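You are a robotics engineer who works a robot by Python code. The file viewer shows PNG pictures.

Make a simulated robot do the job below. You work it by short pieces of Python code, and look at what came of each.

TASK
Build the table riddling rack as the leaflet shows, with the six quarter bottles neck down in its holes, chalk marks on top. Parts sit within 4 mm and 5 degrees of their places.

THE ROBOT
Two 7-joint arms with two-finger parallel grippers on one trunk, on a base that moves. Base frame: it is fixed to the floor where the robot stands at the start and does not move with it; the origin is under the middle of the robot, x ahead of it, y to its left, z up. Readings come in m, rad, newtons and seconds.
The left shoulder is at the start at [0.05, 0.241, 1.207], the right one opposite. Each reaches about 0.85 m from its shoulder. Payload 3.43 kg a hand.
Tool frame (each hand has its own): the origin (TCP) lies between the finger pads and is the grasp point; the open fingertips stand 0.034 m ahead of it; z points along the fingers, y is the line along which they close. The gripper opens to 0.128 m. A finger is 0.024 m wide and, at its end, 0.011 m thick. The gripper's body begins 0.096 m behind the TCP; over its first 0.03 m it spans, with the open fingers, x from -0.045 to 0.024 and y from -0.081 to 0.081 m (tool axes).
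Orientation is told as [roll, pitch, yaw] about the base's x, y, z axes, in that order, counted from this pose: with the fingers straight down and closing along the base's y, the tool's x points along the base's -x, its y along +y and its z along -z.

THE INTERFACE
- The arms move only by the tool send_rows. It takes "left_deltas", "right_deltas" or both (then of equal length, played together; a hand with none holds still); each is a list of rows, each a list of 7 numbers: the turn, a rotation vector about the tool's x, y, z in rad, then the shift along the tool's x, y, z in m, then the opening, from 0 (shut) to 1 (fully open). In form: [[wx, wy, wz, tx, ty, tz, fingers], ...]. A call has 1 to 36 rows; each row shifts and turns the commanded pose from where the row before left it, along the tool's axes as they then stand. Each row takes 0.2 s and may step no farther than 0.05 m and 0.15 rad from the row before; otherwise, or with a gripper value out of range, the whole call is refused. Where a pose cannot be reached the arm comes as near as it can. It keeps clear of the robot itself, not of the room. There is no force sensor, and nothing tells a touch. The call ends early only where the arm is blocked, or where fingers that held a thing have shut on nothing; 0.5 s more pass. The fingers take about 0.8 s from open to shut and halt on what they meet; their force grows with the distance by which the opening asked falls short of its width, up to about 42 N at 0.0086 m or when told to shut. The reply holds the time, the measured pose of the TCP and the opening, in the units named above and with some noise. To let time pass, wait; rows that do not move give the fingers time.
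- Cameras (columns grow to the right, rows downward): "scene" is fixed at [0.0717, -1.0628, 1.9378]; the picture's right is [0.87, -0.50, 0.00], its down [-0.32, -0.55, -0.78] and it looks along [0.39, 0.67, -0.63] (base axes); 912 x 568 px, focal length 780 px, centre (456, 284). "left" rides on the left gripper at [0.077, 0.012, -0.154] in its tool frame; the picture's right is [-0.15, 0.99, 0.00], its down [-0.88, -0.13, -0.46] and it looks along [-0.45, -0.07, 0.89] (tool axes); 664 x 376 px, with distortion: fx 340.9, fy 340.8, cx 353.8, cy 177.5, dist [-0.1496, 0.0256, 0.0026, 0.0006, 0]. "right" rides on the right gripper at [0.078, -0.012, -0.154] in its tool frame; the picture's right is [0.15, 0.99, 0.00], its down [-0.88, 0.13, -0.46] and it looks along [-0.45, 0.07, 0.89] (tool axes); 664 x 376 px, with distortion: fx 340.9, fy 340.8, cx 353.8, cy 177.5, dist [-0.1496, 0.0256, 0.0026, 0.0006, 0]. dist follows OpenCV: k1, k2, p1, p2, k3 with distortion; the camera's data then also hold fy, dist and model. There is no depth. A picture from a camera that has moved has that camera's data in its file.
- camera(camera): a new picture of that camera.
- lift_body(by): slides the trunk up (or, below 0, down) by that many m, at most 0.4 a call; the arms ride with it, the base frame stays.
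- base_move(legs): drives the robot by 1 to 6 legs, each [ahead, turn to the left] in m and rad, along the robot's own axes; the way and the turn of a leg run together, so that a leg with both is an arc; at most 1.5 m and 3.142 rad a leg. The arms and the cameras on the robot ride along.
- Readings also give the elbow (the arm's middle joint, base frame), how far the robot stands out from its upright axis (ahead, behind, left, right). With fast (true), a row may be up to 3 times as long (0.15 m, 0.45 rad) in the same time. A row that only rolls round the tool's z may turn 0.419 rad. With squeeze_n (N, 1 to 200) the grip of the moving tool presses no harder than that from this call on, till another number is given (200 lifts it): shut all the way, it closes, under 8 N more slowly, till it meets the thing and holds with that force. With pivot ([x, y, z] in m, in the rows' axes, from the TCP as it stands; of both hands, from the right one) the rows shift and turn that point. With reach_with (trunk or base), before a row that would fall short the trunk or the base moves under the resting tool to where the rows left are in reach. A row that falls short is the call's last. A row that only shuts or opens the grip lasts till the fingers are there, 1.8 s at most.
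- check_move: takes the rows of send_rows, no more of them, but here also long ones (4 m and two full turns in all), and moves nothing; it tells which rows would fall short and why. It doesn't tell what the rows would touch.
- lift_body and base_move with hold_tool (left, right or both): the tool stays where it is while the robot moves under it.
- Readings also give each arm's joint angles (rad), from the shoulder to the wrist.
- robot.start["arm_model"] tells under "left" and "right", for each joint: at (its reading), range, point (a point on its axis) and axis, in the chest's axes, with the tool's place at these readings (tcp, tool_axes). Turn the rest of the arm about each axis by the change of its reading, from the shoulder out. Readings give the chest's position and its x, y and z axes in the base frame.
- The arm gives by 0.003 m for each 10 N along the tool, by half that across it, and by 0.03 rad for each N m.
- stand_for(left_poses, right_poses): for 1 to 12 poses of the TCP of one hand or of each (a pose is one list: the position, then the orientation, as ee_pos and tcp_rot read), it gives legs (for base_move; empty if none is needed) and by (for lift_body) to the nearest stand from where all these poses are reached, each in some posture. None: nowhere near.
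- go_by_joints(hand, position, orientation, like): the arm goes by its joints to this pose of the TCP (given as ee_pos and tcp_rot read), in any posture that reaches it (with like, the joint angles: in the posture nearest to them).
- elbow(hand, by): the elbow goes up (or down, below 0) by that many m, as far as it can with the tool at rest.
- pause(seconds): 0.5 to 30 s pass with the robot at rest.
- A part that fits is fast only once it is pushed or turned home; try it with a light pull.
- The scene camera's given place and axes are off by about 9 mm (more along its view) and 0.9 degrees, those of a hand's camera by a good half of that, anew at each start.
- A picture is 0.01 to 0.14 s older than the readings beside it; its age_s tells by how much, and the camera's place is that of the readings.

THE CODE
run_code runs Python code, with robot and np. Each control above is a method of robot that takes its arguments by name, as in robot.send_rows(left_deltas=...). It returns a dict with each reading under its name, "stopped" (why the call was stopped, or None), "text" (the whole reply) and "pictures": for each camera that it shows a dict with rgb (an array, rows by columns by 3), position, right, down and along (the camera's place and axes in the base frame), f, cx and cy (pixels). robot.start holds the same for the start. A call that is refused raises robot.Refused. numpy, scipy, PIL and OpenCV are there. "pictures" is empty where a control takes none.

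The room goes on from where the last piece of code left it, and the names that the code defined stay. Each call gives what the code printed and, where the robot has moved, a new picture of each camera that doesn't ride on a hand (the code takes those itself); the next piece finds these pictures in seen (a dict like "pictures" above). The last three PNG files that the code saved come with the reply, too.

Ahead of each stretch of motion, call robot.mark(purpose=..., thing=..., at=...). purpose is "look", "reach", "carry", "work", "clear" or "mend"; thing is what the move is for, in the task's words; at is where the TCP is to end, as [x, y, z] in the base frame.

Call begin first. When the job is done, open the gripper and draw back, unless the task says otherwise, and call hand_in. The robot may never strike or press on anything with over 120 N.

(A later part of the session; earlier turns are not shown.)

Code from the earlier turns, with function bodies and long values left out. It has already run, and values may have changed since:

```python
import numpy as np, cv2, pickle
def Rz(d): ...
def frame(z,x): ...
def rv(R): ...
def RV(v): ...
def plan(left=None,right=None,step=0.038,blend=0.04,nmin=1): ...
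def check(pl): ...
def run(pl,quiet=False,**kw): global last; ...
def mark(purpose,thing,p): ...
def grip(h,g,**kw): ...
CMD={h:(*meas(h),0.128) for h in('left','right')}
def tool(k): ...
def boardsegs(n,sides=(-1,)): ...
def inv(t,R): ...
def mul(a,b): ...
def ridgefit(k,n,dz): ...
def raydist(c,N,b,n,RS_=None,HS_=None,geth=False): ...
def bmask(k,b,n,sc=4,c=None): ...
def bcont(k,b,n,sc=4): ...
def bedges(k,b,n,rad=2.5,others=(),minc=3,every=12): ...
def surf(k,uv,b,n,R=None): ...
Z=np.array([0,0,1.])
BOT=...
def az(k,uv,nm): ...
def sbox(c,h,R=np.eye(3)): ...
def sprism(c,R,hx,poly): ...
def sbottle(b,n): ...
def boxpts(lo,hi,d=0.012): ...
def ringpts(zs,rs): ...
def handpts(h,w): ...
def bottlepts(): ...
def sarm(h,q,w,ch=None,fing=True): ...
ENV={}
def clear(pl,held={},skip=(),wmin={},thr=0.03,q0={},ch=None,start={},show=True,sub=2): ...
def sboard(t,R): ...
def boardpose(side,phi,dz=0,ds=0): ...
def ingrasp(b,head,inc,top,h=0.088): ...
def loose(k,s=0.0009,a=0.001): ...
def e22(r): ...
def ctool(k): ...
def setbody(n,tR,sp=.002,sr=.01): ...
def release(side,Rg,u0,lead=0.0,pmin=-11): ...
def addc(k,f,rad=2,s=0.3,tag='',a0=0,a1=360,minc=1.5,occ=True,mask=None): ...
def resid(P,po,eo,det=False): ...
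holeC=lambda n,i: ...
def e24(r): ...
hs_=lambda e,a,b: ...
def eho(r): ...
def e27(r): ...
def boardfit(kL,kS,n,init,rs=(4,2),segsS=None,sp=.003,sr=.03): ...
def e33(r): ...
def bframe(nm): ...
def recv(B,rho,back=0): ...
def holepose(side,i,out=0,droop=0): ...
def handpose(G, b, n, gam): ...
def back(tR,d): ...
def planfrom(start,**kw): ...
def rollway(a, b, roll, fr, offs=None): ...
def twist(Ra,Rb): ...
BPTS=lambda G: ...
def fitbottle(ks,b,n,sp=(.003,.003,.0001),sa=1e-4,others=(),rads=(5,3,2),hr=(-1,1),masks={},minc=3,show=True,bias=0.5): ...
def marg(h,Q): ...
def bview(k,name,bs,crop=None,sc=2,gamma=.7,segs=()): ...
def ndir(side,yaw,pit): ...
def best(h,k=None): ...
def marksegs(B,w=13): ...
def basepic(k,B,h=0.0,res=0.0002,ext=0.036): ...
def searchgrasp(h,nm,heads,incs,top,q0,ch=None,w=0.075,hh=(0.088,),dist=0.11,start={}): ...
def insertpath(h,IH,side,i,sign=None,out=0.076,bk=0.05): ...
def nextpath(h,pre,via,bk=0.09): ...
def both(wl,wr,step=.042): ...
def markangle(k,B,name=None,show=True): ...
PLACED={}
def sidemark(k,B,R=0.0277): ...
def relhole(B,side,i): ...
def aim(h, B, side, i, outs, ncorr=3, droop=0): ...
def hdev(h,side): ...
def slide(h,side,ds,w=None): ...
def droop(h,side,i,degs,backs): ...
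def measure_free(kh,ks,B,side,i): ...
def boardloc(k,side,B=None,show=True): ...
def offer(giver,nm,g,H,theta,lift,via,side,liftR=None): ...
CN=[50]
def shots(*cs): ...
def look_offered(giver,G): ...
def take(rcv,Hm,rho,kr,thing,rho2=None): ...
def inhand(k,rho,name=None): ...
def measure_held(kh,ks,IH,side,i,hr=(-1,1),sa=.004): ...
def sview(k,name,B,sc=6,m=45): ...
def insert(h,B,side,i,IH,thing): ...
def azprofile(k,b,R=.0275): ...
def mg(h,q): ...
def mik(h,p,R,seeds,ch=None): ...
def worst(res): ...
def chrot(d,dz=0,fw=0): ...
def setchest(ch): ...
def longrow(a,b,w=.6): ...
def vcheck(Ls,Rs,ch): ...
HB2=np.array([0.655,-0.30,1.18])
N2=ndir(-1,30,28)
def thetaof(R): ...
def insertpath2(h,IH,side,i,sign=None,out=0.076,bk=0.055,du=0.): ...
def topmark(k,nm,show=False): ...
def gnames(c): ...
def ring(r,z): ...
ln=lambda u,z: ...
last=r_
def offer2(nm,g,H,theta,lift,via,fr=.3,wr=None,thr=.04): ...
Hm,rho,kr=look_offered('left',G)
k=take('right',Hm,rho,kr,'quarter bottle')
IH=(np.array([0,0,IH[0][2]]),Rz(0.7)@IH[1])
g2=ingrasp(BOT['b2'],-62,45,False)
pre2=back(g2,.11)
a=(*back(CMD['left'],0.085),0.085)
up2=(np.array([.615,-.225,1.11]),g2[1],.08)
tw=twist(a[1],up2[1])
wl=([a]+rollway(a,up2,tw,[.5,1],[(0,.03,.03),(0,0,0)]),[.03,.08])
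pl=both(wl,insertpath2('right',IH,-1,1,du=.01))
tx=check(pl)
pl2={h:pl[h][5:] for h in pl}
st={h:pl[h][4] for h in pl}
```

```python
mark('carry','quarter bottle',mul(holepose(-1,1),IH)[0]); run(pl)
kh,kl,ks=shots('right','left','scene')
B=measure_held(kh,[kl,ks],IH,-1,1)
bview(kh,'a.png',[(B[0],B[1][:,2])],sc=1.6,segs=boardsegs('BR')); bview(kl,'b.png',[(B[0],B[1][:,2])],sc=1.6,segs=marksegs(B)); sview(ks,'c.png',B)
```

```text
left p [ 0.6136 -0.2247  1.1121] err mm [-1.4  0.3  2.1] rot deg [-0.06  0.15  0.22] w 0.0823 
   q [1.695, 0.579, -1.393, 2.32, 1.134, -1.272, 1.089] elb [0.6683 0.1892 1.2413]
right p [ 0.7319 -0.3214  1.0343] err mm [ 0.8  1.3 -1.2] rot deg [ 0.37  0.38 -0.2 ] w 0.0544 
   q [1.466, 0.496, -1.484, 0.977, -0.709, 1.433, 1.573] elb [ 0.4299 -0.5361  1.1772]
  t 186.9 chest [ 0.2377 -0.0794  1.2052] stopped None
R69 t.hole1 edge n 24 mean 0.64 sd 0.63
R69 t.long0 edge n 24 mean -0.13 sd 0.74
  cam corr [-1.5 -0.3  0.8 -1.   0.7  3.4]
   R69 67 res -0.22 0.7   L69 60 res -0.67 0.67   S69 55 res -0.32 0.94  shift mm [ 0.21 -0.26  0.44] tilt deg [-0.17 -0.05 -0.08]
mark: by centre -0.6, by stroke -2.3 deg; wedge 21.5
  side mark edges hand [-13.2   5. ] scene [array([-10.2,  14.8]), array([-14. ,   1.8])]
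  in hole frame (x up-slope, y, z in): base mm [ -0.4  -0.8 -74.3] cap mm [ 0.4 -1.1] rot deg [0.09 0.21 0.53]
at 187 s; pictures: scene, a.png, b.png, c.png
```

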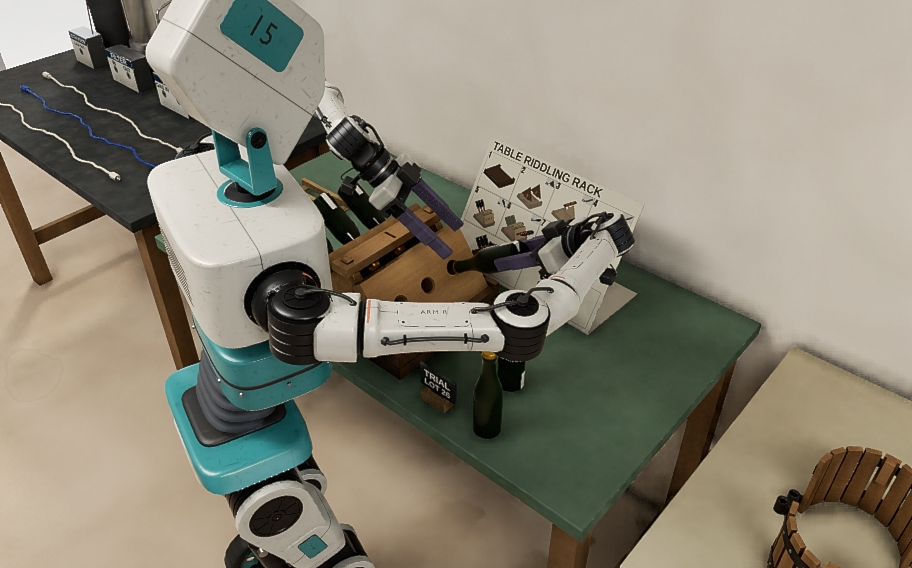

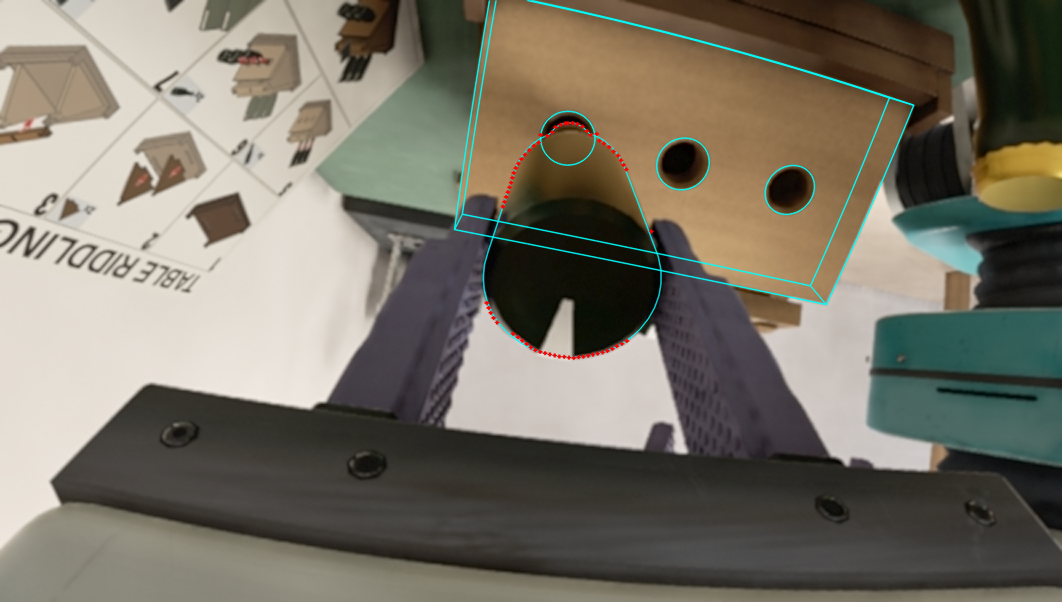

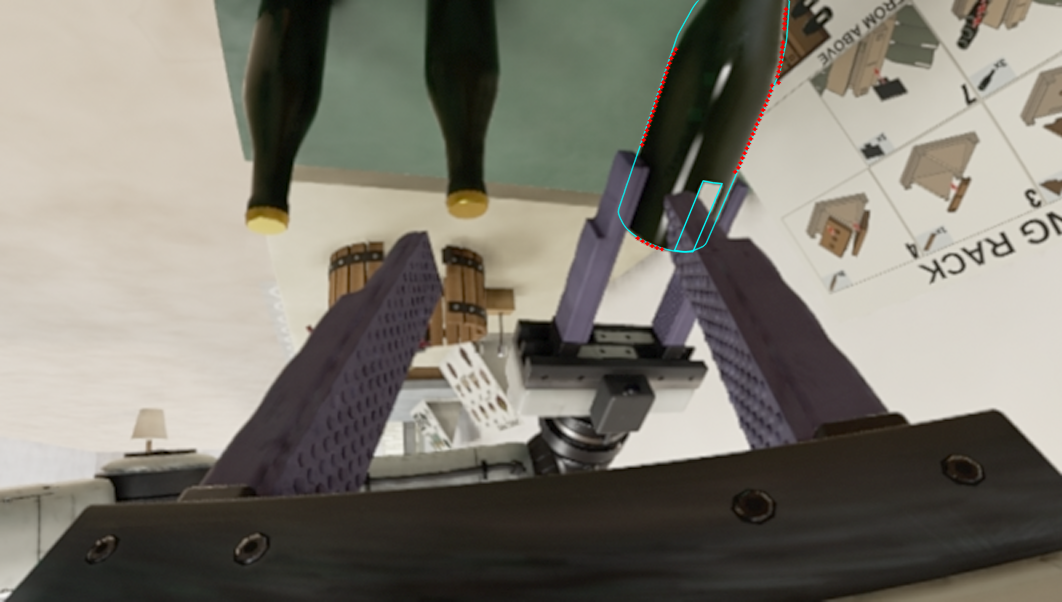

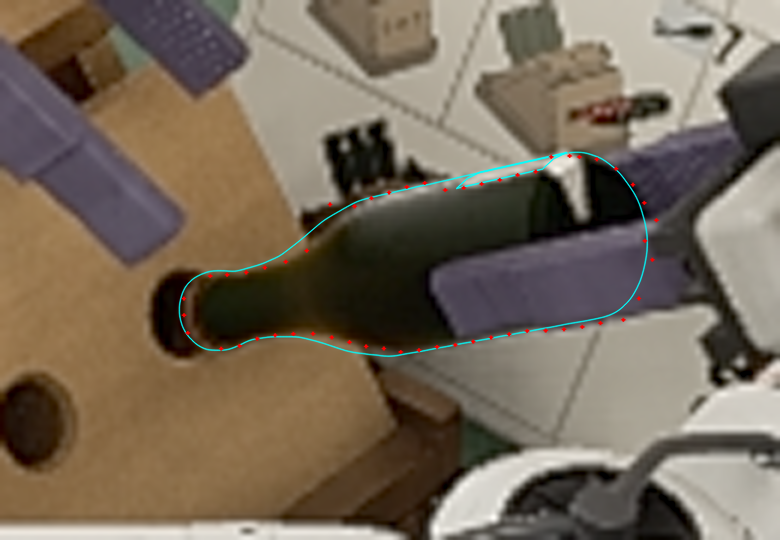

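```python
B=insert('right',B,-1,1,IH,'quarter bottle')
kh='R%d'%CN[0]; ks='S%d'%CN[0]
bview(kh,'a.png',[(B[0],B[1][:,2])],sc=1.6,segs=boardsegs('BR')); sview(ks,'c.png',B)
kl,=shots('left'); bview(kl,'b.png',[(B[0],B[1][:,2])],(330,0,560,160),4,segs=marksegs(B))
```

```text
dev in hole frame mm [-0.7  0.7  2.3] deg [0.05 0.36 0.4 ]
  dev in hole frame mm [0.3 0.4 1.8] deg [0.26 0.35 0.2 ]
  dev in hole frame mm [-0.6  0.8  0.8] deg [0.14 0.23 0.19]
R70 t.hole0 edge n 16 mean 0.58 sd 0.65
R70 t.long0 edge n 17 mean 0.13 sd 1.06
  cam corr [-0.8  1.2 -0.3 -1.5  0.2  5.6]
   R70 34 res -0.49 0.88   S70 35 res -0.06 1.0  shift mm [ 0.1  -0.02  0.32] tilt deg [0.14 0.   0.01]
mark: by centre -0.4, by stroke -2.3 deg; wedge 21.6
  side mark edges hand [-13.2   5.2] scene [array([-13.2,   9.8])]
  in hole frame (x up-slope, y, z in): base mm [-7.   0.7  2.1] cap mm [ 4.1 -0. ] rot deg [ 0.21  3.17 -0.04]
at 192 s; pictures: scene, a.png, c.png, b.png
```

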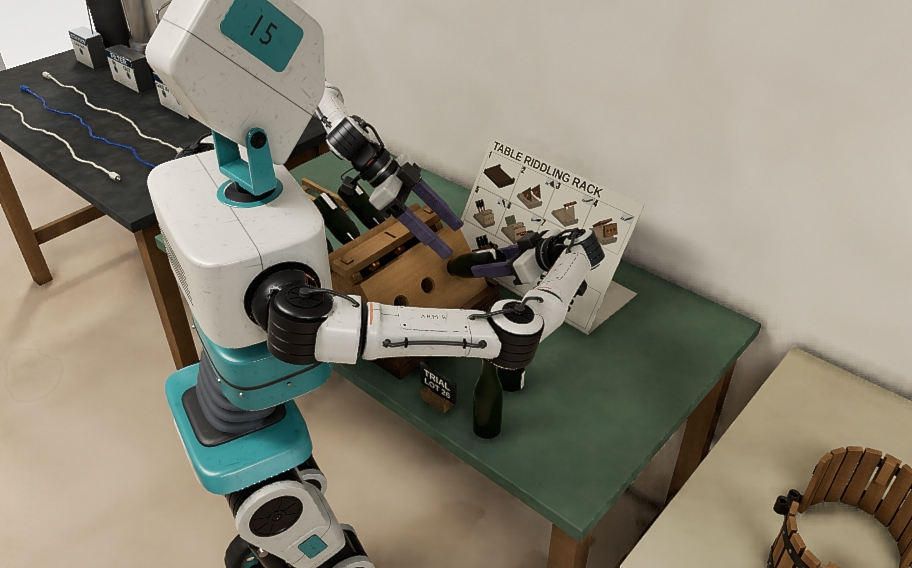

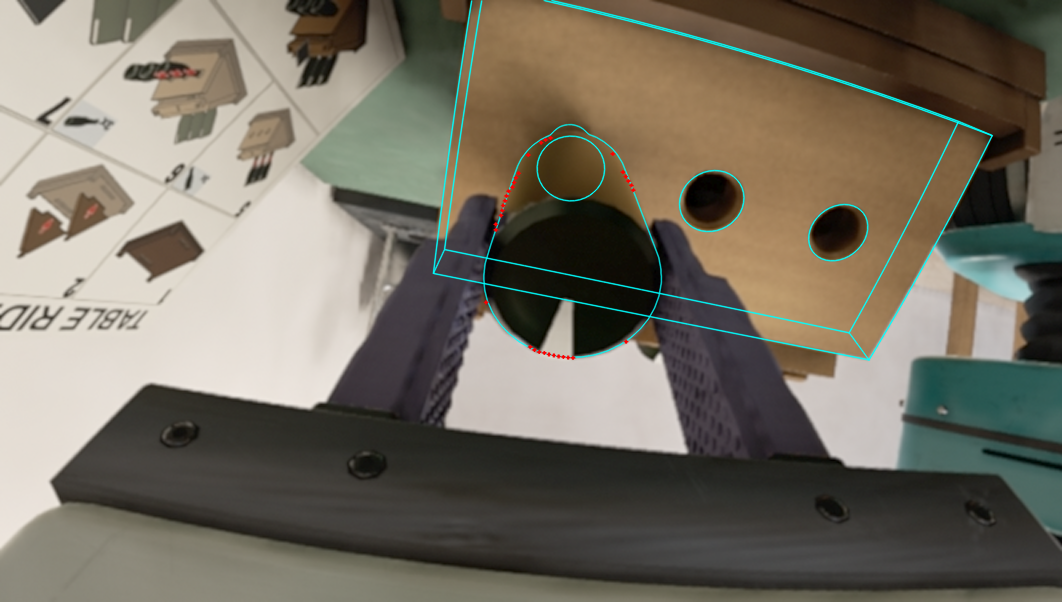

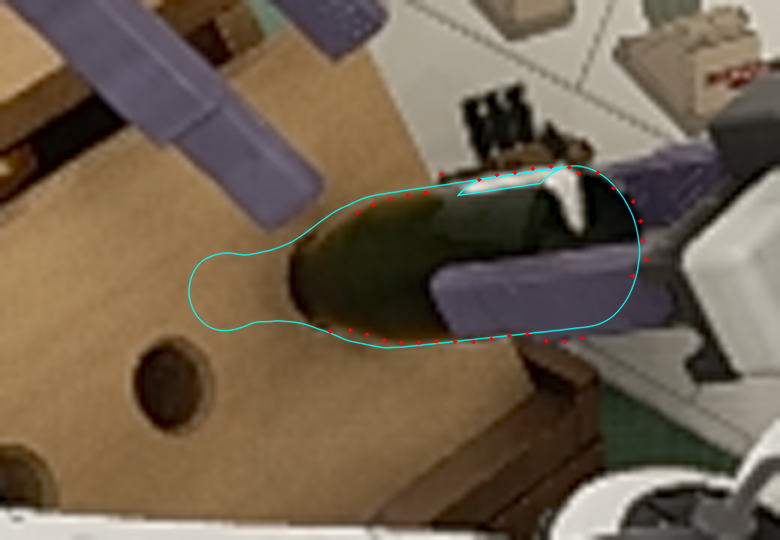

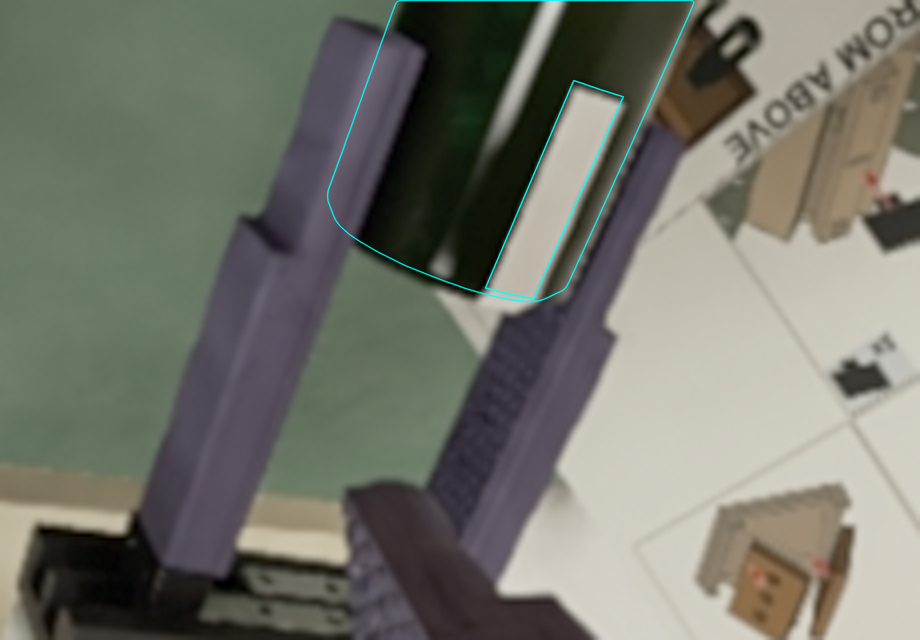

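```python
rw=(*recv((HB2,frame(N2,Z)),131.5,.16),.08)
mark('clear','quarter bottle',rw[0]); grip('right',0.075,quiet=True)
kl,ks=shots('left','scene'); bview(kl,'b.png',[(B[0],B[1][:,2])],(330,0,560,160),4,segs=marksegs(B))
PLACED['b3']=B; ENV['p3']=sbottle(B[0],B[1][:,2])
a=(*back(CMD['right'],0.07),0.075); tw=twist(a[1],rw[1]); print(tw)
pr_=plan(right=[a]+rollway(a,rw,tw,[.5,1],[(.03,-.06,.02),(0,0,0)]),blend=[.03,.1],step=.042)
g2=ingrasp(BOT['b2'],-62,45,False); pre2=back(g2,.11)
pl_=plan(left=[(*pre2,.08),(*g2,.075)],step=.034,blend=.05)
nr,nl=len(pr_['right']),len(pl_['left']); dl=5; n=max(nr,nl+dl); print(nr,nl)
pl={'right':pr_['right']+[pr_['right'][-1]]*(n-nr),'left':[CMD['left']]*(n-nl)+pl_['left']}
qq,res=clear(pl,thr=.06); print(check(pl))
```

```text
-28.521207305554228
12 11
left maxerr 0.0001 q [ 1.28  0.07 -1.75  1.64  0.55 -0.96  1.16] margins [1.28 0.47 0.81 0.2  1.73 0.74 1.77] elb [0.645 0.038 1.114]
right maxerr 0.0002 q [ 1.68  1.25 -1.19  1.75 -0.67  1.26  1.52] margins [1.29 0.84 1.08 0.76 2.14 0.57 1.46] elb [ 0.218 -0.633  1.225]
  clear: r.fing-p3 10mm@0.5; l.fing-b2 10mm@16; l.upper-chest 22mm@16; r.body-b2 22mm@0.5; l.body-b2 23mm@16; l.body-b1 34mm@16; l.cam-BR 42mm@12.5; l.body-p3 42mm@15; l.body-slate 42mm@16; l.fing-b1 45mm@14.5; r.fing-b2 48mm@3; l.fing-p3 50mm@9; l.fore-ridge 51mm@16; l.fing-table 56mm@16; l.fing-slate 57mm@13; l.fore-BR 58mm@16; r.upper-chest 59mm@0.5; l.cam-slate 59mm@16; l.cam-cleat-1 59mm@16 | rows 16
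every row is in reach
at 193 s; pictures: scene, b.png
```

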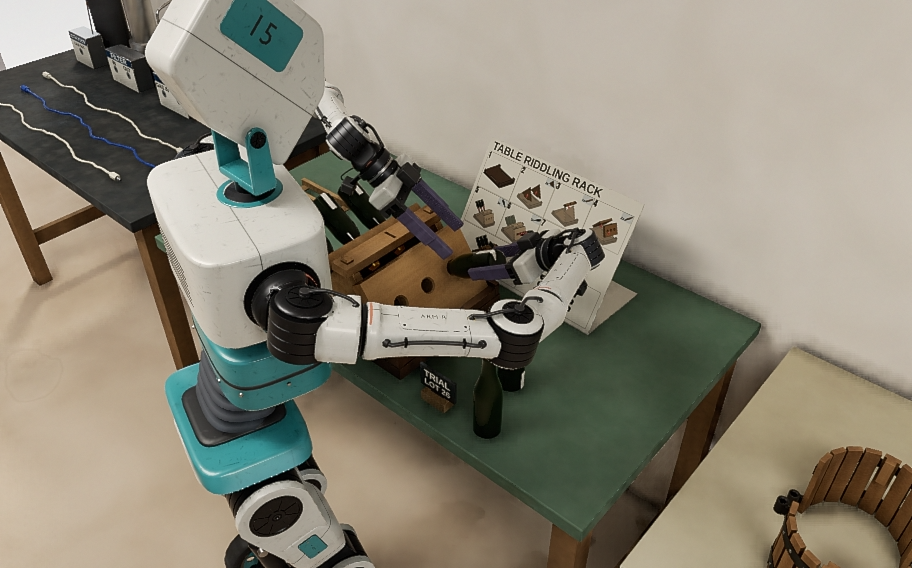

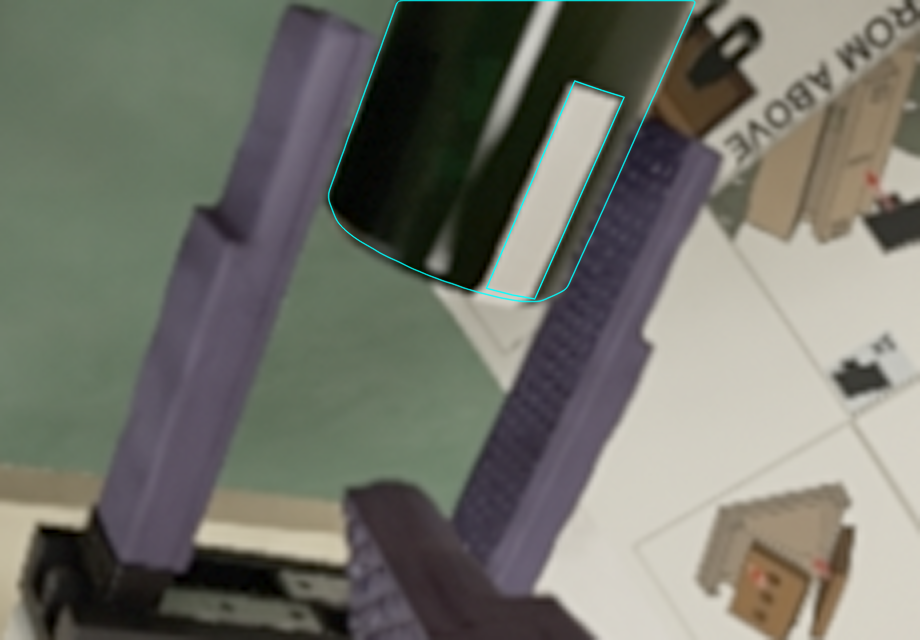

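```python
mark('reach','quarter bottle',g2[0]); run(pl)
kl,kr,ks=shots('left','right','scene')
b_,n_=fitbottle([kl],BOT['b2'],Z,rads=(5,3,2),bias=.7); lp,lR=tool(kl); print((b_+[0,0,.088]-lp)@lR)
bview(kl,'a.png',[(b_,n_)],sc=1.6); sview(ks,'c.png',B)
nm='b2'; g=g2
G=mul(inv(*bframe(nm)),g); H=handpose(G,HB2,N2,-30); print(thetaof(H[1]))
```

```text
right p [ 0.589  -0.4189  1.2502] err mm [ 2.4 -0.3 -2.6] rot deg [ 0.33  0.33 -0.11] w 0.0783 
   q [1.691, 1.25, -1.206, 1.751, -0.667, 1.25, 1.522] elb [ 0.218  -0.6326  1.2274]
left p [ 0.6296 -0.3902  0.8909] err mm [-1.7 -0.5  2.6] rot deg [0.25 0.18 0.46] w 0.0762 
   q [1.286, 0.07, -1.745, 1.646, 0.553, -0.979, 1.164] elb [0.6464 0.0367 1.1121]
  t 196.7 chest [ 0.2372 -0.08    1.2048] stopped None
   L73 131 res -0.51 0.5  shift mm [ 1.11 -0.25  0.  ] tilt deg [-0.  0.  0.]
[0.0019 0.0012 0.0027]
131.5
at 197 s; pictures: scene, a.png, c.png
```

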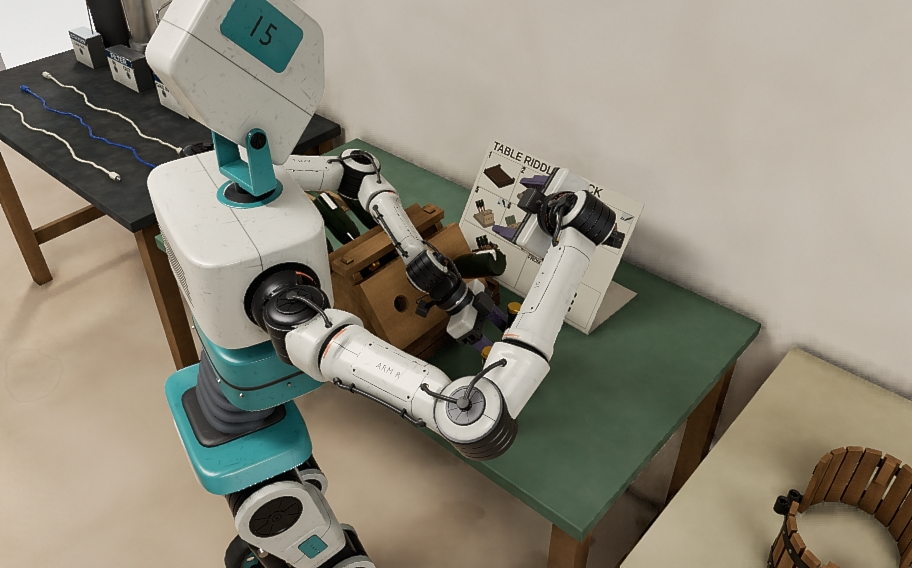

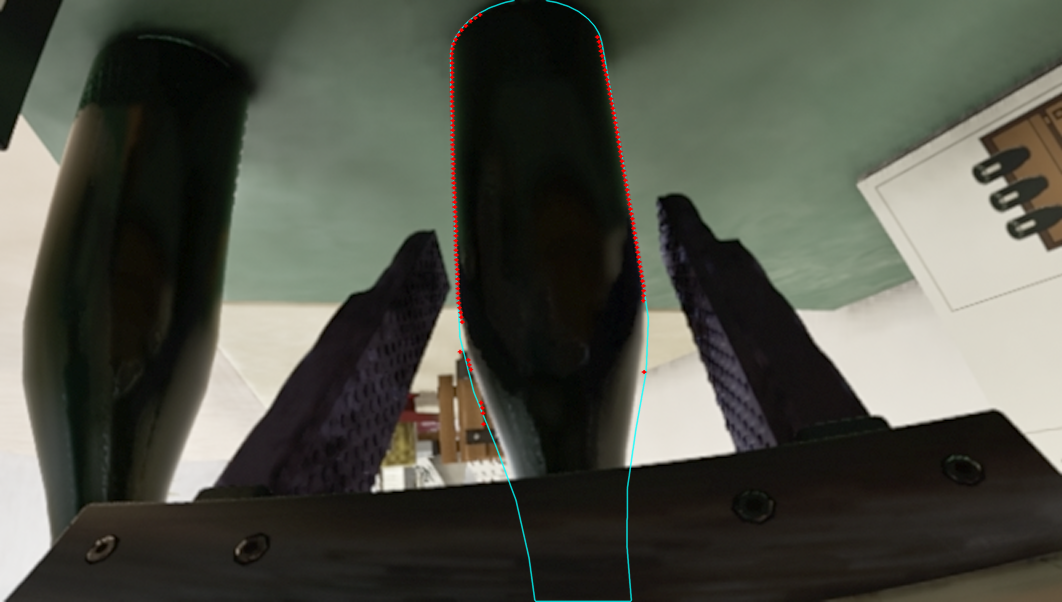

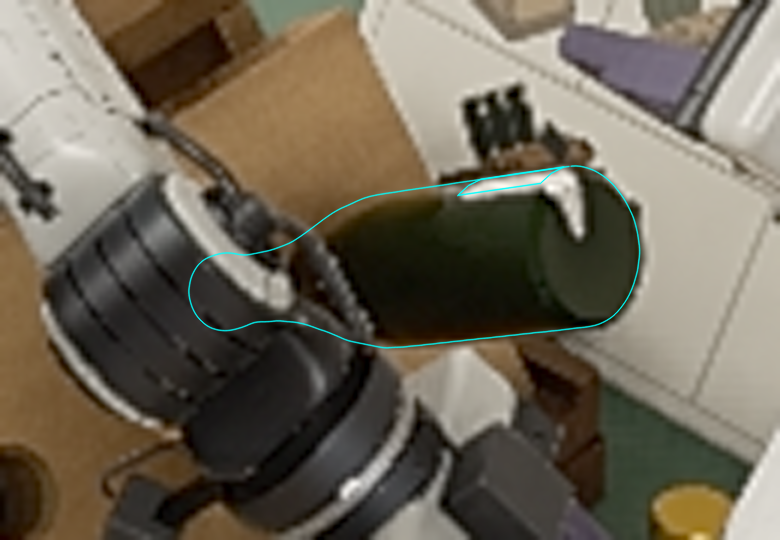

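```python
grip('left',0.0,quiet=True); print(last['left_grip_width']); assert .051<last['left_grip_width']<.057
BOT['b2']=np.array([.6325,-.3903,.8003-.002])
G=mul(inv(*bframe(nm)),g); H=handpose(G,HB2,N2,-30); gh=mul(H,G)
def tryoffer(theta,lifts,vias,frs):
    out=[]
    b=(*recv((H[0],frame(H[1][:,2],Z)),theta,.085),0.08)
    for lift in lifts:
        for via in vias:
            for fr in frs:
                wg=([(g[0]+lift,g[1],0),(np.array(via),g[1]@RV(rv(g[1].T@gh[1])*fr),0),(*gh,0)],[.05,.08])
                p_=both(wg,([b],[.05]),step=.041)
                qq,res=clear(p_,held={'left':BPTS(G)},wmin={'left':.0544},skip=[nm,'table'],thr=.06,show=False,sub=1)
                res={k:v for k,v in res.items() if k[1]!='upper' and v[1]>1.5}
                ks_=sorted(res,key=lambda k:res[k][0])[:4]
                print(lift,via,fr,len(p_['left']),' '.join('%s.%s-%s %d@%g'%(k[0][0],k[1],k[2],res[k][0]*1e3,res[k][1]) for k in ks_))
tryoffer(131.5,[(0,.01,.12)],[(.64,-.30,1.11),(.65,-.27,1.14),(.63,-.26,1.13)],(.15,.35))
```

```text
0.0547
(0, 0.01, 0.12) (0.64, -0.3, 1.11) 0.15 24 l.body-other 35@6 r.fing-other 36@6 l.body-p3 41@2 l.held-other 43@19
(0, 0.01, 0.12) (0.64, -0.3, 1.11) 0.35 23 l.body-other 33@6 r.fing-other 33@6 l.held-other 38@18 l.body-p3 41@2
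(0, 0.01, 0.12) (0.65, -0.27, 1.14) 0.15 24 l.body-other 39@6 r.fing-other 40@6 l.body-p3 41@2 l.held-other 47@19
(0, 0.01, 0.12) (0.65, -0.27, 1.14) 0.35 23 l.body-other 36@6 r.fing-other 36@6 l.body-p3 41@2 l.held-other 44@18
(0, 0.01, 0.12) (0.63, -0.26, 1.13) 0.15 24 l.body-p3 41@2 l.body-other 46@6 r.fing-other 46@6 l.held-other 47@19
(0, 0.01, 0.12) (0.63, -0.26, 1.13) 0.35 23 l.body-other 39@6 r.fing-other 39@6 l.body-p3 41@2 l.held-other 43@18
at 198 s; pictures: scene
```

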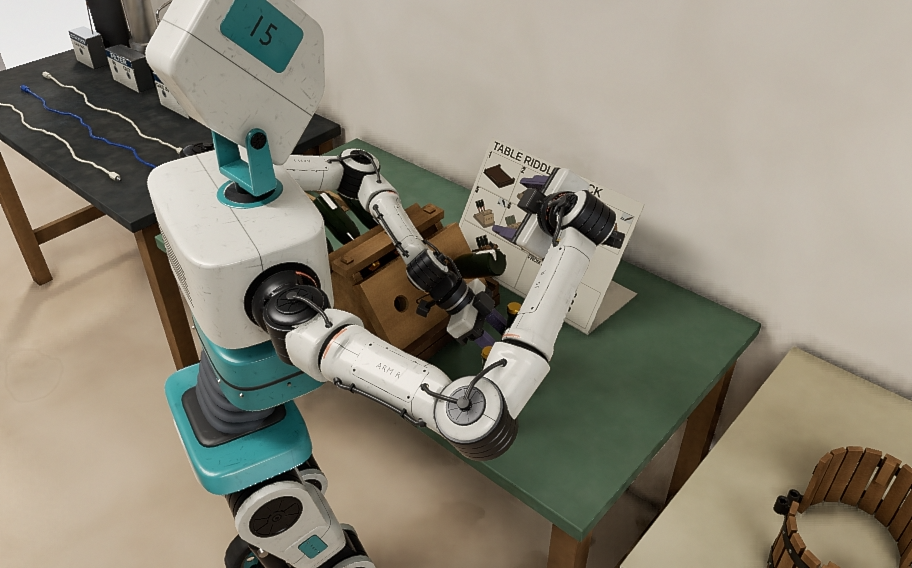

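```python
def offer3(nm,g,H,theta,lift,via,fr=.3,thr=.05):
    G=mul(inv(*bframe(nm)),g); gh=mul(H,G)
    pl=plan(left=[(g[0]+lift,g[1],0),(np.array(via),g[1]@RV(rv(g[1].T@gh[1])*fr),0),(*gh,0)],blend=[.05,.08],step=.041)
    b=(*recv((H[0],frame(H[1][:,2],Z)),theta,.085),0.08); r=plan(right=[b],nmin=7)['right']
    pl['right']=[CMD['right']]*(len(pl['left'])-len(r))+r
    qq,res=clear(pl,held={'left':BPTS(G)},wmin={'left':.0544},skip=[nm],thr=thr); tx=check(pl); print(tx)
    return pl,G,gh,'every row' in tx,res
pl,G,gh,ok,res=offer3(nm,g,H,131.5,np.array([0,.01,.12]),[.64,-.27,1.13],.25); assert ok
assert all(v[0]>.02 for k,v in res.items() if k[2] not in('table','chest'))
ENV.pop(nm); BOT.pop(nm)
mark('carry','quarter bottle',gh[0]); run(pl)
Hm,rho,kr=look_offered('left',G)
```

```text
left maxerr 0.0002 q [ 1.05  0.8  -0.95  1.88  2.04 -0.7   1.94] margins [1.42 0.48 0.82 0.54 0.82 0.83 1.06] elb [0.624 0.265 1.101]
right maxerr 0.0001 q [ 1.65  1.16 -1.26  1.85 -0.76  1.05  1.58] margins [1.27 1.31 1.31 0.66 2.1  0.76 1.42] elb [ 0.249 -0.631  1.222]
  clear: l.held-table 2mm@0.5; l.upper-chest 22mm@0.5; l.body-b1 34mm@1; l.body-p3 41mm@2; l.body-slate 46mm@0.5; l.held-other 49mm@23 | rows 23
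every row is in reach
left p [ 0.6943 -0.2323  1.1407] err mm [-0.8 -1.5  1.8] rot deg [-0.1  -0.06  0.31] w 0.0547 
   q [1.061, 0.806, -0.965, 1.895, 2.039, -0.681, 1.958] elb [0.6262 0.2669 1.1047]
right p [ 0.6218 -0.3604  1.2173] err mm [ 2.1  0.8 -0.3] rot deg [ 0.33  0.33 -0.11] w 0.0783 
   q [1.649, 1.152, -1.265, 1.852, -0.761, 1.051, 1.585] elb [ 0.252  -0.6284  1.2194]
  t 203.0 chest [ 0.2374 -0.08    1.2045] stopped None
   R74 39 res -0.83 1.04   S74 35 res -0.87 0.64   L74 113 res -0.44 0.78  shift mm [-0.36 -0.99  0.96] tilt deg [-0.1   0.15  0.15]
   R74 44 res -0.68 0.91  shift mm [ 0.27 -0.15 -0.89] tilt deg [-0.  0.  0.]
mark: by centre 125.9, by stroke 130.2 deg; wedge 26.0
mark from top 126 rho 6 bottle in tool [ 0.0005 -0.      0.0746] [0.0007 0.0062 1.    ]
at 203 s; pictures: scene, a.png
```

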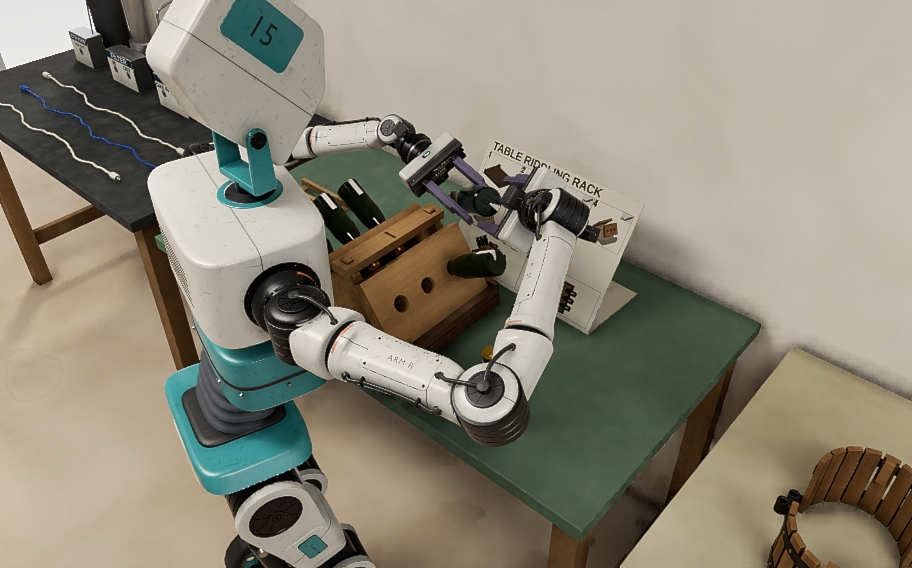

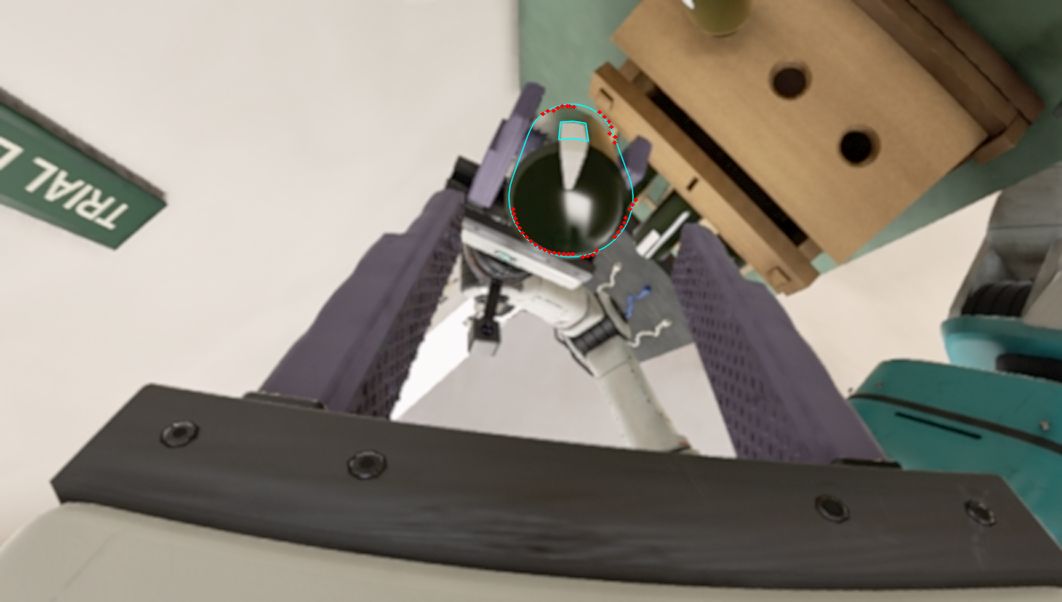

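```python
k=take('right',Hm,rho,kr,'quarter bottle')
IH=inhand(k,rho,'a.png'); print(IH)
Bq=mul(tool(k),inv(*IH)); print(sidemark(k,Bq,.0273))
bview(k,'c.png',[(Bq[0],Bq[1][:,2])],sc=1.6,segs=marksegs(Bq))
```

```text
right maxerr 0.0001 q [ 1.62  1.   -1.35  1.88 -0.9   0.87  1.67] margins [1.32 1.4  1.22 0.63 1.97 0.96 1.33] elb [ 0.298 -0.621  1.217]
  clear: r.fing-other 23mm@6 | rows 6
   R75 70 res -0.62 0.81  shift mm [0.09 0.37 1.  ] tilt deg [ 0.04 -0.05 -0.05]
in tool [-0.0014 -0.0005 -0.0058] [0.0063 0.0039 1.    ]
right p [ 0.6575 -0.2993  1.1784] err mm [ 1.7  0.5 -1.4] rot deg [0.36 0.57 0.03] w 0.0544 
   q [1.607, 0.991, -1.337, 1.874, -0.895, 0.88, 1.677] elb [ 0.2986 -0.6244  1.2173]
  t 206.0 chest [ 0.2375 -0.0801  1.2045] stopped None
   R76 79 res -0.37 0.94  shift mm [-0.59  0.15  1.28] tilt deg [ 0.15 -0.07  0.02]
mark: by centre 4.2, by stroke 4.4 deg; wedge 27.4
tool in bottle [0.0011 0.0004 0.0057] axis in tool [-0.0021 -0.0019  1.    ] rho 1.9
(array([0.0011, 0.0004, 0.0057]), array([[ 0.9994, -0.0335,  0.0021],
       [ 0.0335,  0.9994,  0.0019],
       [-0.0021, -0.0019,  1.    ]]))
(np.float64(-13.0), np.float64(11.75))
at 207 s; pictures: scene, b.png, a.png, c.png
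```

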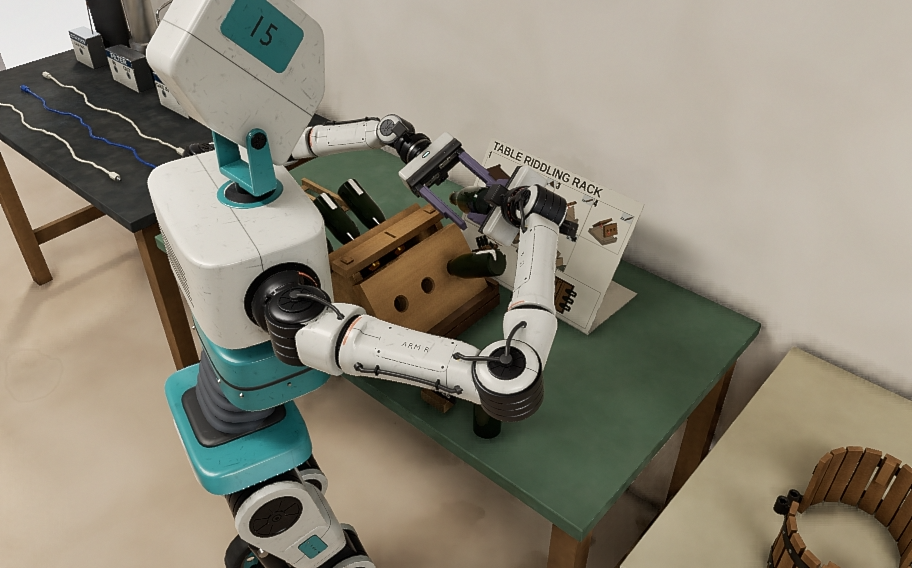

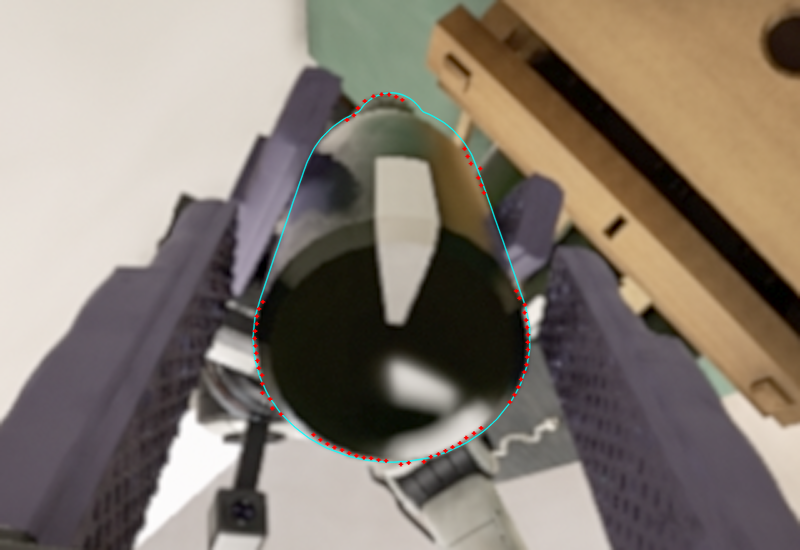

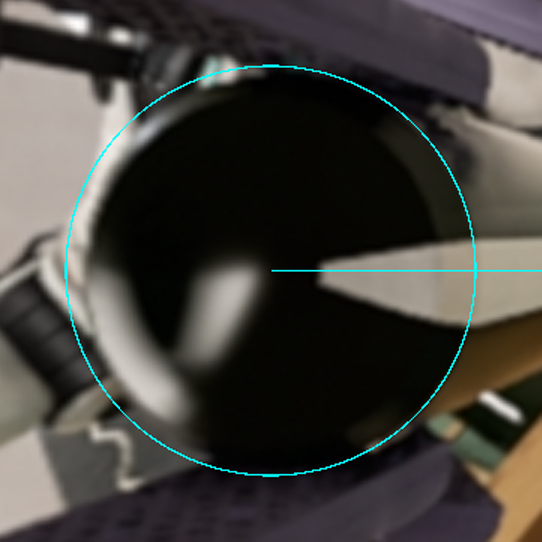

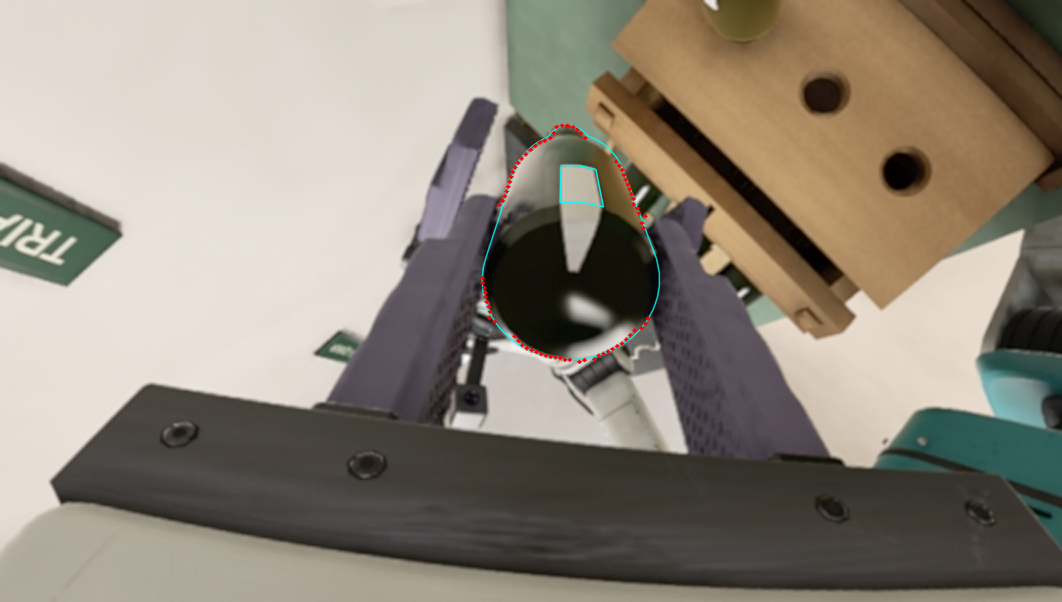

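```python
IH=(np.array([0,0,IH[0][2]]),Rz(0.3)@IH[1])
BOT['b1']=np.array([.509,-.428,.8003])
searchgrasp('left','b1',(-72,-80,-88),(45,40),False,np.array([1.28,-.1,-1.8,1.66,.58,-.9,1.05]))
g1=ingrasp(BOT['b1'],-82,42,False)
up1=(np.array([.59,-.21,1.115]),Rz(8)@g1[1],.08)
a=(*back(CMD['left'],0.085),0.085); tw=twist(a[1],up1[1]); print(tw)
wl=([a]+rollway(a,up1,tw,[.5,1],[(0,.04,.03),(0,0,0)]),[.03,.08])
pl=both(wl,insertpath2('right',IH,-1,0,du=-.01))
qq,res=clear(pl,held={'right':BPTS(IH)},wmin={'right':.0544},thr=.06); tx=check(pl); print(tx)
pl2={h:pl[h][5:] for h in pl}; pl2['left']=pl2['left']+[up1]; pl2['right']=pl2['right']+[(*mul(holepose(-1,0),IH),.064)]
st={h:pl[h][4] for h in pl}; qq,res=clear(pl2,held={'right':BPTS(IH)},wmin={'right':.0544},thr=.08,start=st,skip=['BR','BL','ridge','gable1','p6','p4','p5','base'])
```

```text
b1 -72 45 0.088 err 0.000 [ 1.24 -0.13 -1.79  1.68  0.5  -1.04  1.19] ('upper', 'chest') -2
b1 -72 40 0.088 err 0.000 [ 1.28 -0.16 -1.77  1.63  0.65 -1.06  1.12] ('upper', 'chest') -5
b1 -80 45 0.088 err 0.000 [ 1.28 -0.08 -1.8   1.67  0.58 -0.9   1.05] ('upper', 'chest') 4
b1 -80 40 0.088 err 0.000 [ 1.32 -0.12 -1.79  1.63  0.74 -0.93  0.97] ('upper', 'chest') 1
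b1 -88 45 0.088 err 0.000 [ 1.32 -0.05 -1.82  1.65  0.71 -0.75  0.87] ('upper', 'chest') 9
b1 -88 40 0.088 err 0.000 [ 1.37 -0.09 -1.82  1.61  0.86 -0.8   0.79] ('upper', 'chest') 5
139.96704744388168
twist -145
left maxerr 0.0001 q [ 1.48  0.61 -1.13  2.33  1.28 -1.37  0.75] margins [1.49 1.01 1.44 0.18 0.63 0.64 1.07] elb [0.667 0.198 1.189]
right maxerr 0.0002 q [ 1.16  0.72 -1.04  1.45 -1.    1.45 -1.2 ] margins [1.35 1.12 1.23 0.63 1.86 0.55 1.33] elb [ 0.36  -0.579  1.117]
  clear: r.held-other 15mm@0.5; r.held-BR 15mm@23; r.held-p3 26mm@23; l.fing-other 30mm@0.5; r.fing-other 30mm@0.5; r.fing-p3 42mm@23 | rows 23
every row is in reach
left maxerr 0.0001 q [ 1.49  0.61 -1.14  2.33  1.29 -1.36  0.76] margins [1.48 1.01 1.43 0.18 0.71 0.65 1.37] elb [0.667 0.199 1.19 ]
right maxerr 0.0002 q [ 1.09  0.64 -1.1   1.53 -1.09  1.3  -1.15] margins [1.44 1.04 1.36 0.73 1.77 0.55 1.81] elb [ 0.372 -0.562  1.092]
  clear: r.fing-p3 10mm@19; r.held-p3 26mm@19; r.held-other 41mm@0.5; r.held-cleat-1 59mm@19; r.body-b1 65mm@19; r.held-table 69mm@19; r.body-other 76mm@19; l.fing-other 76mm@19; r.upper-chest 79mm@19; l.wrist-head 80mm@18 | rows 19
at 207 s; pictures: scene
```

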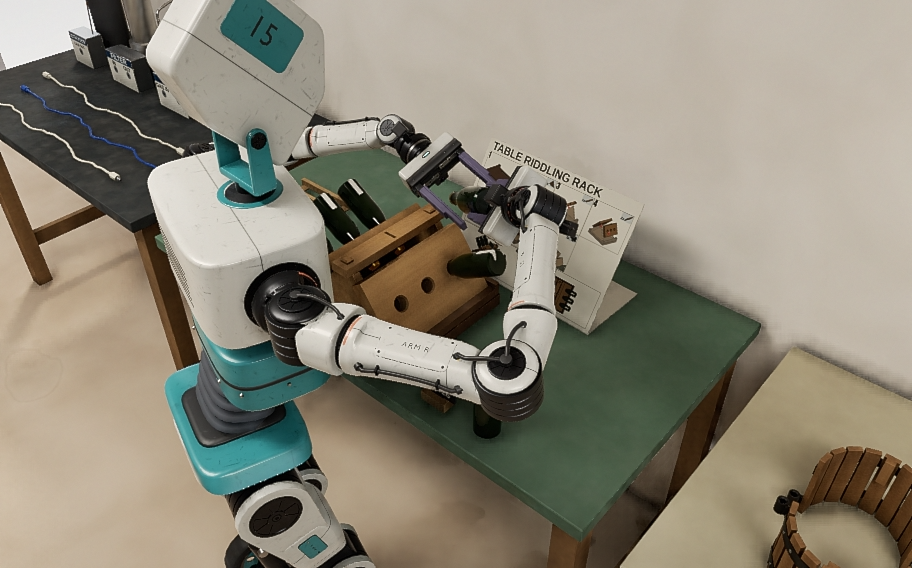

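```python
mark('carry','quarter bottle',mul(holepose(-1,0),IH)[0]); run(pl)
kh,kl,ks=shots('right','left','scene')
B=measure_held(kh,[kl,ks],IH,-1,0)
bview(kh,'a.png',[(B[0],B[1][:,2])],sc=1.6,segs=boardsegs('BR')); bview(kl,'b.png',[(B[0],B[1][:,2])],sc=1.6,segs=marksegs(B))
```

```text
left p [ 0.588  -0.212   1.1166] err mm [-2.  -2.   1.6] rot deg [ 0.01 -0.04  0.16] w 0.0792 
   q [1.48, 0.595, -1.124, 2.334, 1.283, -1.377, 0.764] elb [0.6667 0.1949 1.1875]
right p [ 0.6518 -0.3193  1.0345] err mm [ 0.5  2.5 -0.9] rot deg [ 0.32  0.49 -0.16] w 0.0541 
   q [1.171, 0.716, -1.058, 1.445, -0.988, 1.443, -1.196] elb [ 0.3634 -0.5763  1.1182]
  t 211.9 chest [ 0.2376 -0.0801  1.2049] stopped None
R77 t.long1 edge n 14 mean 0.93 sd 0.16
  cam corr [ 0.2 -0.2 -0.2  0.3 -0.2  1.3]
   R77 74 res -0.43 0.82   L77 54 res -0.16 0.66   S77 28 res -0.54 0.85  shift mm [-0.42 -0.64 -0.21] tilt deg [-0.23  0.18  0.26]
mark: by centre 0.1, by stroke 0.4 deg; wedge 27.7
  side mark edges hand [-12.8  12. ] scene [array([-14.3,  11.2]), array([-17.8,   0.2])]
  in hole frame (x up-slope, y, z in): base mm [ -0.4   0.9 -73.5] cap mm [-0.1 -0.7] rot deg [0.46 0.09 0.45]
at 212 s; pictures: scene, a.png, b.png
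```

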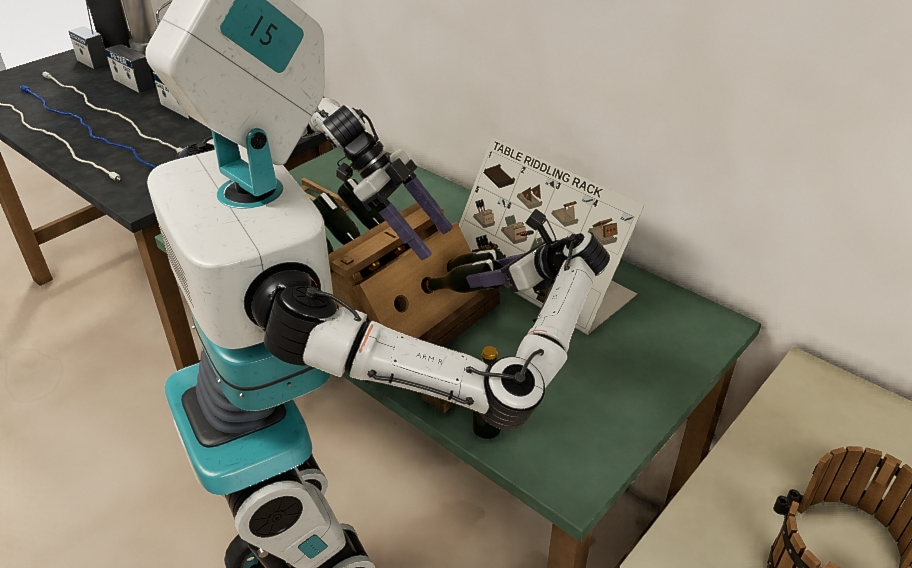

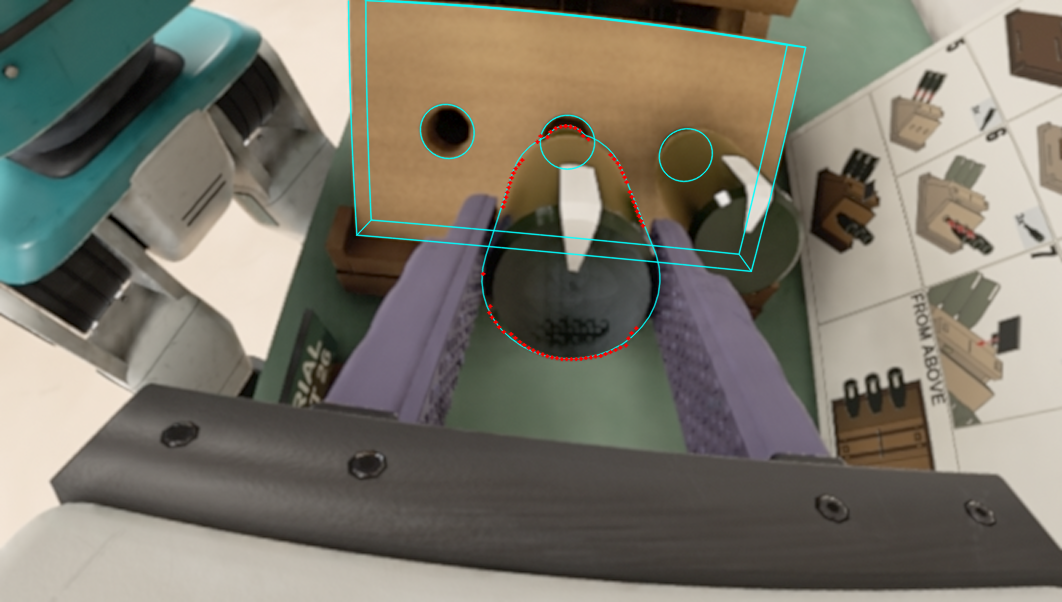

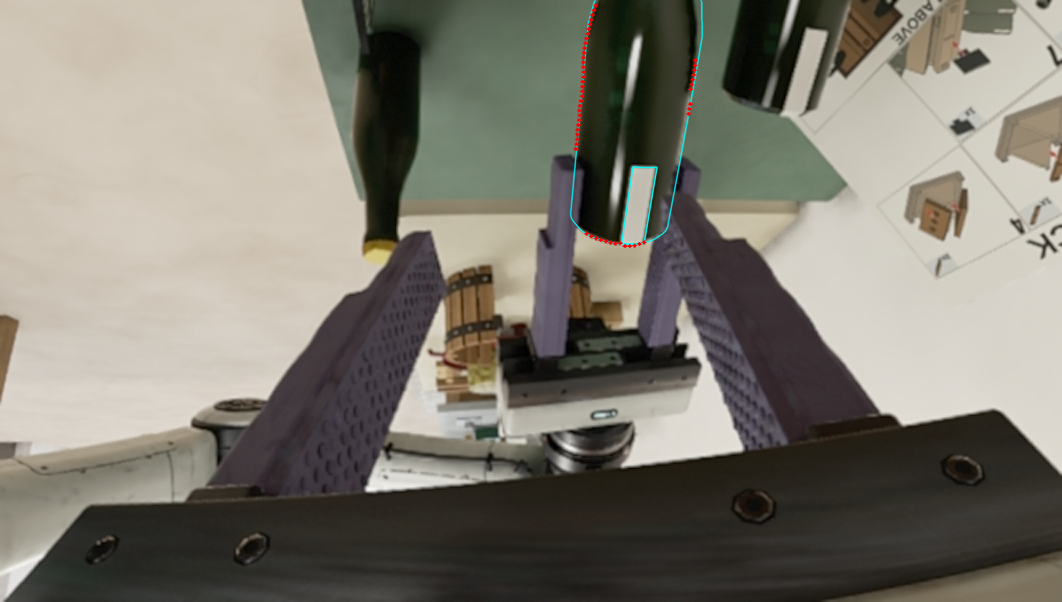

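```python
B=insert('right',B,-1,0,IH,'quarter bottle')
kh='R%d'%CN[0]; ks='S%d'%CN[0]
bview(kh,'a.png',[(B[0],B[1][:,2])],sc=1.6,segs=boardsegs('BR')); sview(ks,'c.png',B)
```

```text
dev in hole frame mm [0.5 0.8 2.7] deg [0.16 0.31 0.44]
  dev in hole frame mm [1.2 2.7 1.9] deg [0.22 0.3  0.47]
  dev in hole frame mm [ 2.2  1.2 -0. ] deg [0.17 0.11 0.13]
  cam corr [ 0.1 -0.7 -0.7  0.3  0.3  1.1]
   R78 64 res -0.21 0.88   S78 20 res 0.21 0.77  shift mm [-0.4  -0.53 -0.37] tilt deg [-0.23  0.08  0.12]
mark: by centre 0.1, by stroke 0.5 deg; wedge 27.5
  side mark edges hand [-13.  12.] scene [array([-17.5,   3.5])]
  in hole frame (x up-slope, y, z in): base mm [-6.4  0.2 -0.2] cap mm [3.5 0.6] rot deg [-0.13  2.85 -0.25]
at 216 s; pictures: scene, a.png, c.png
```

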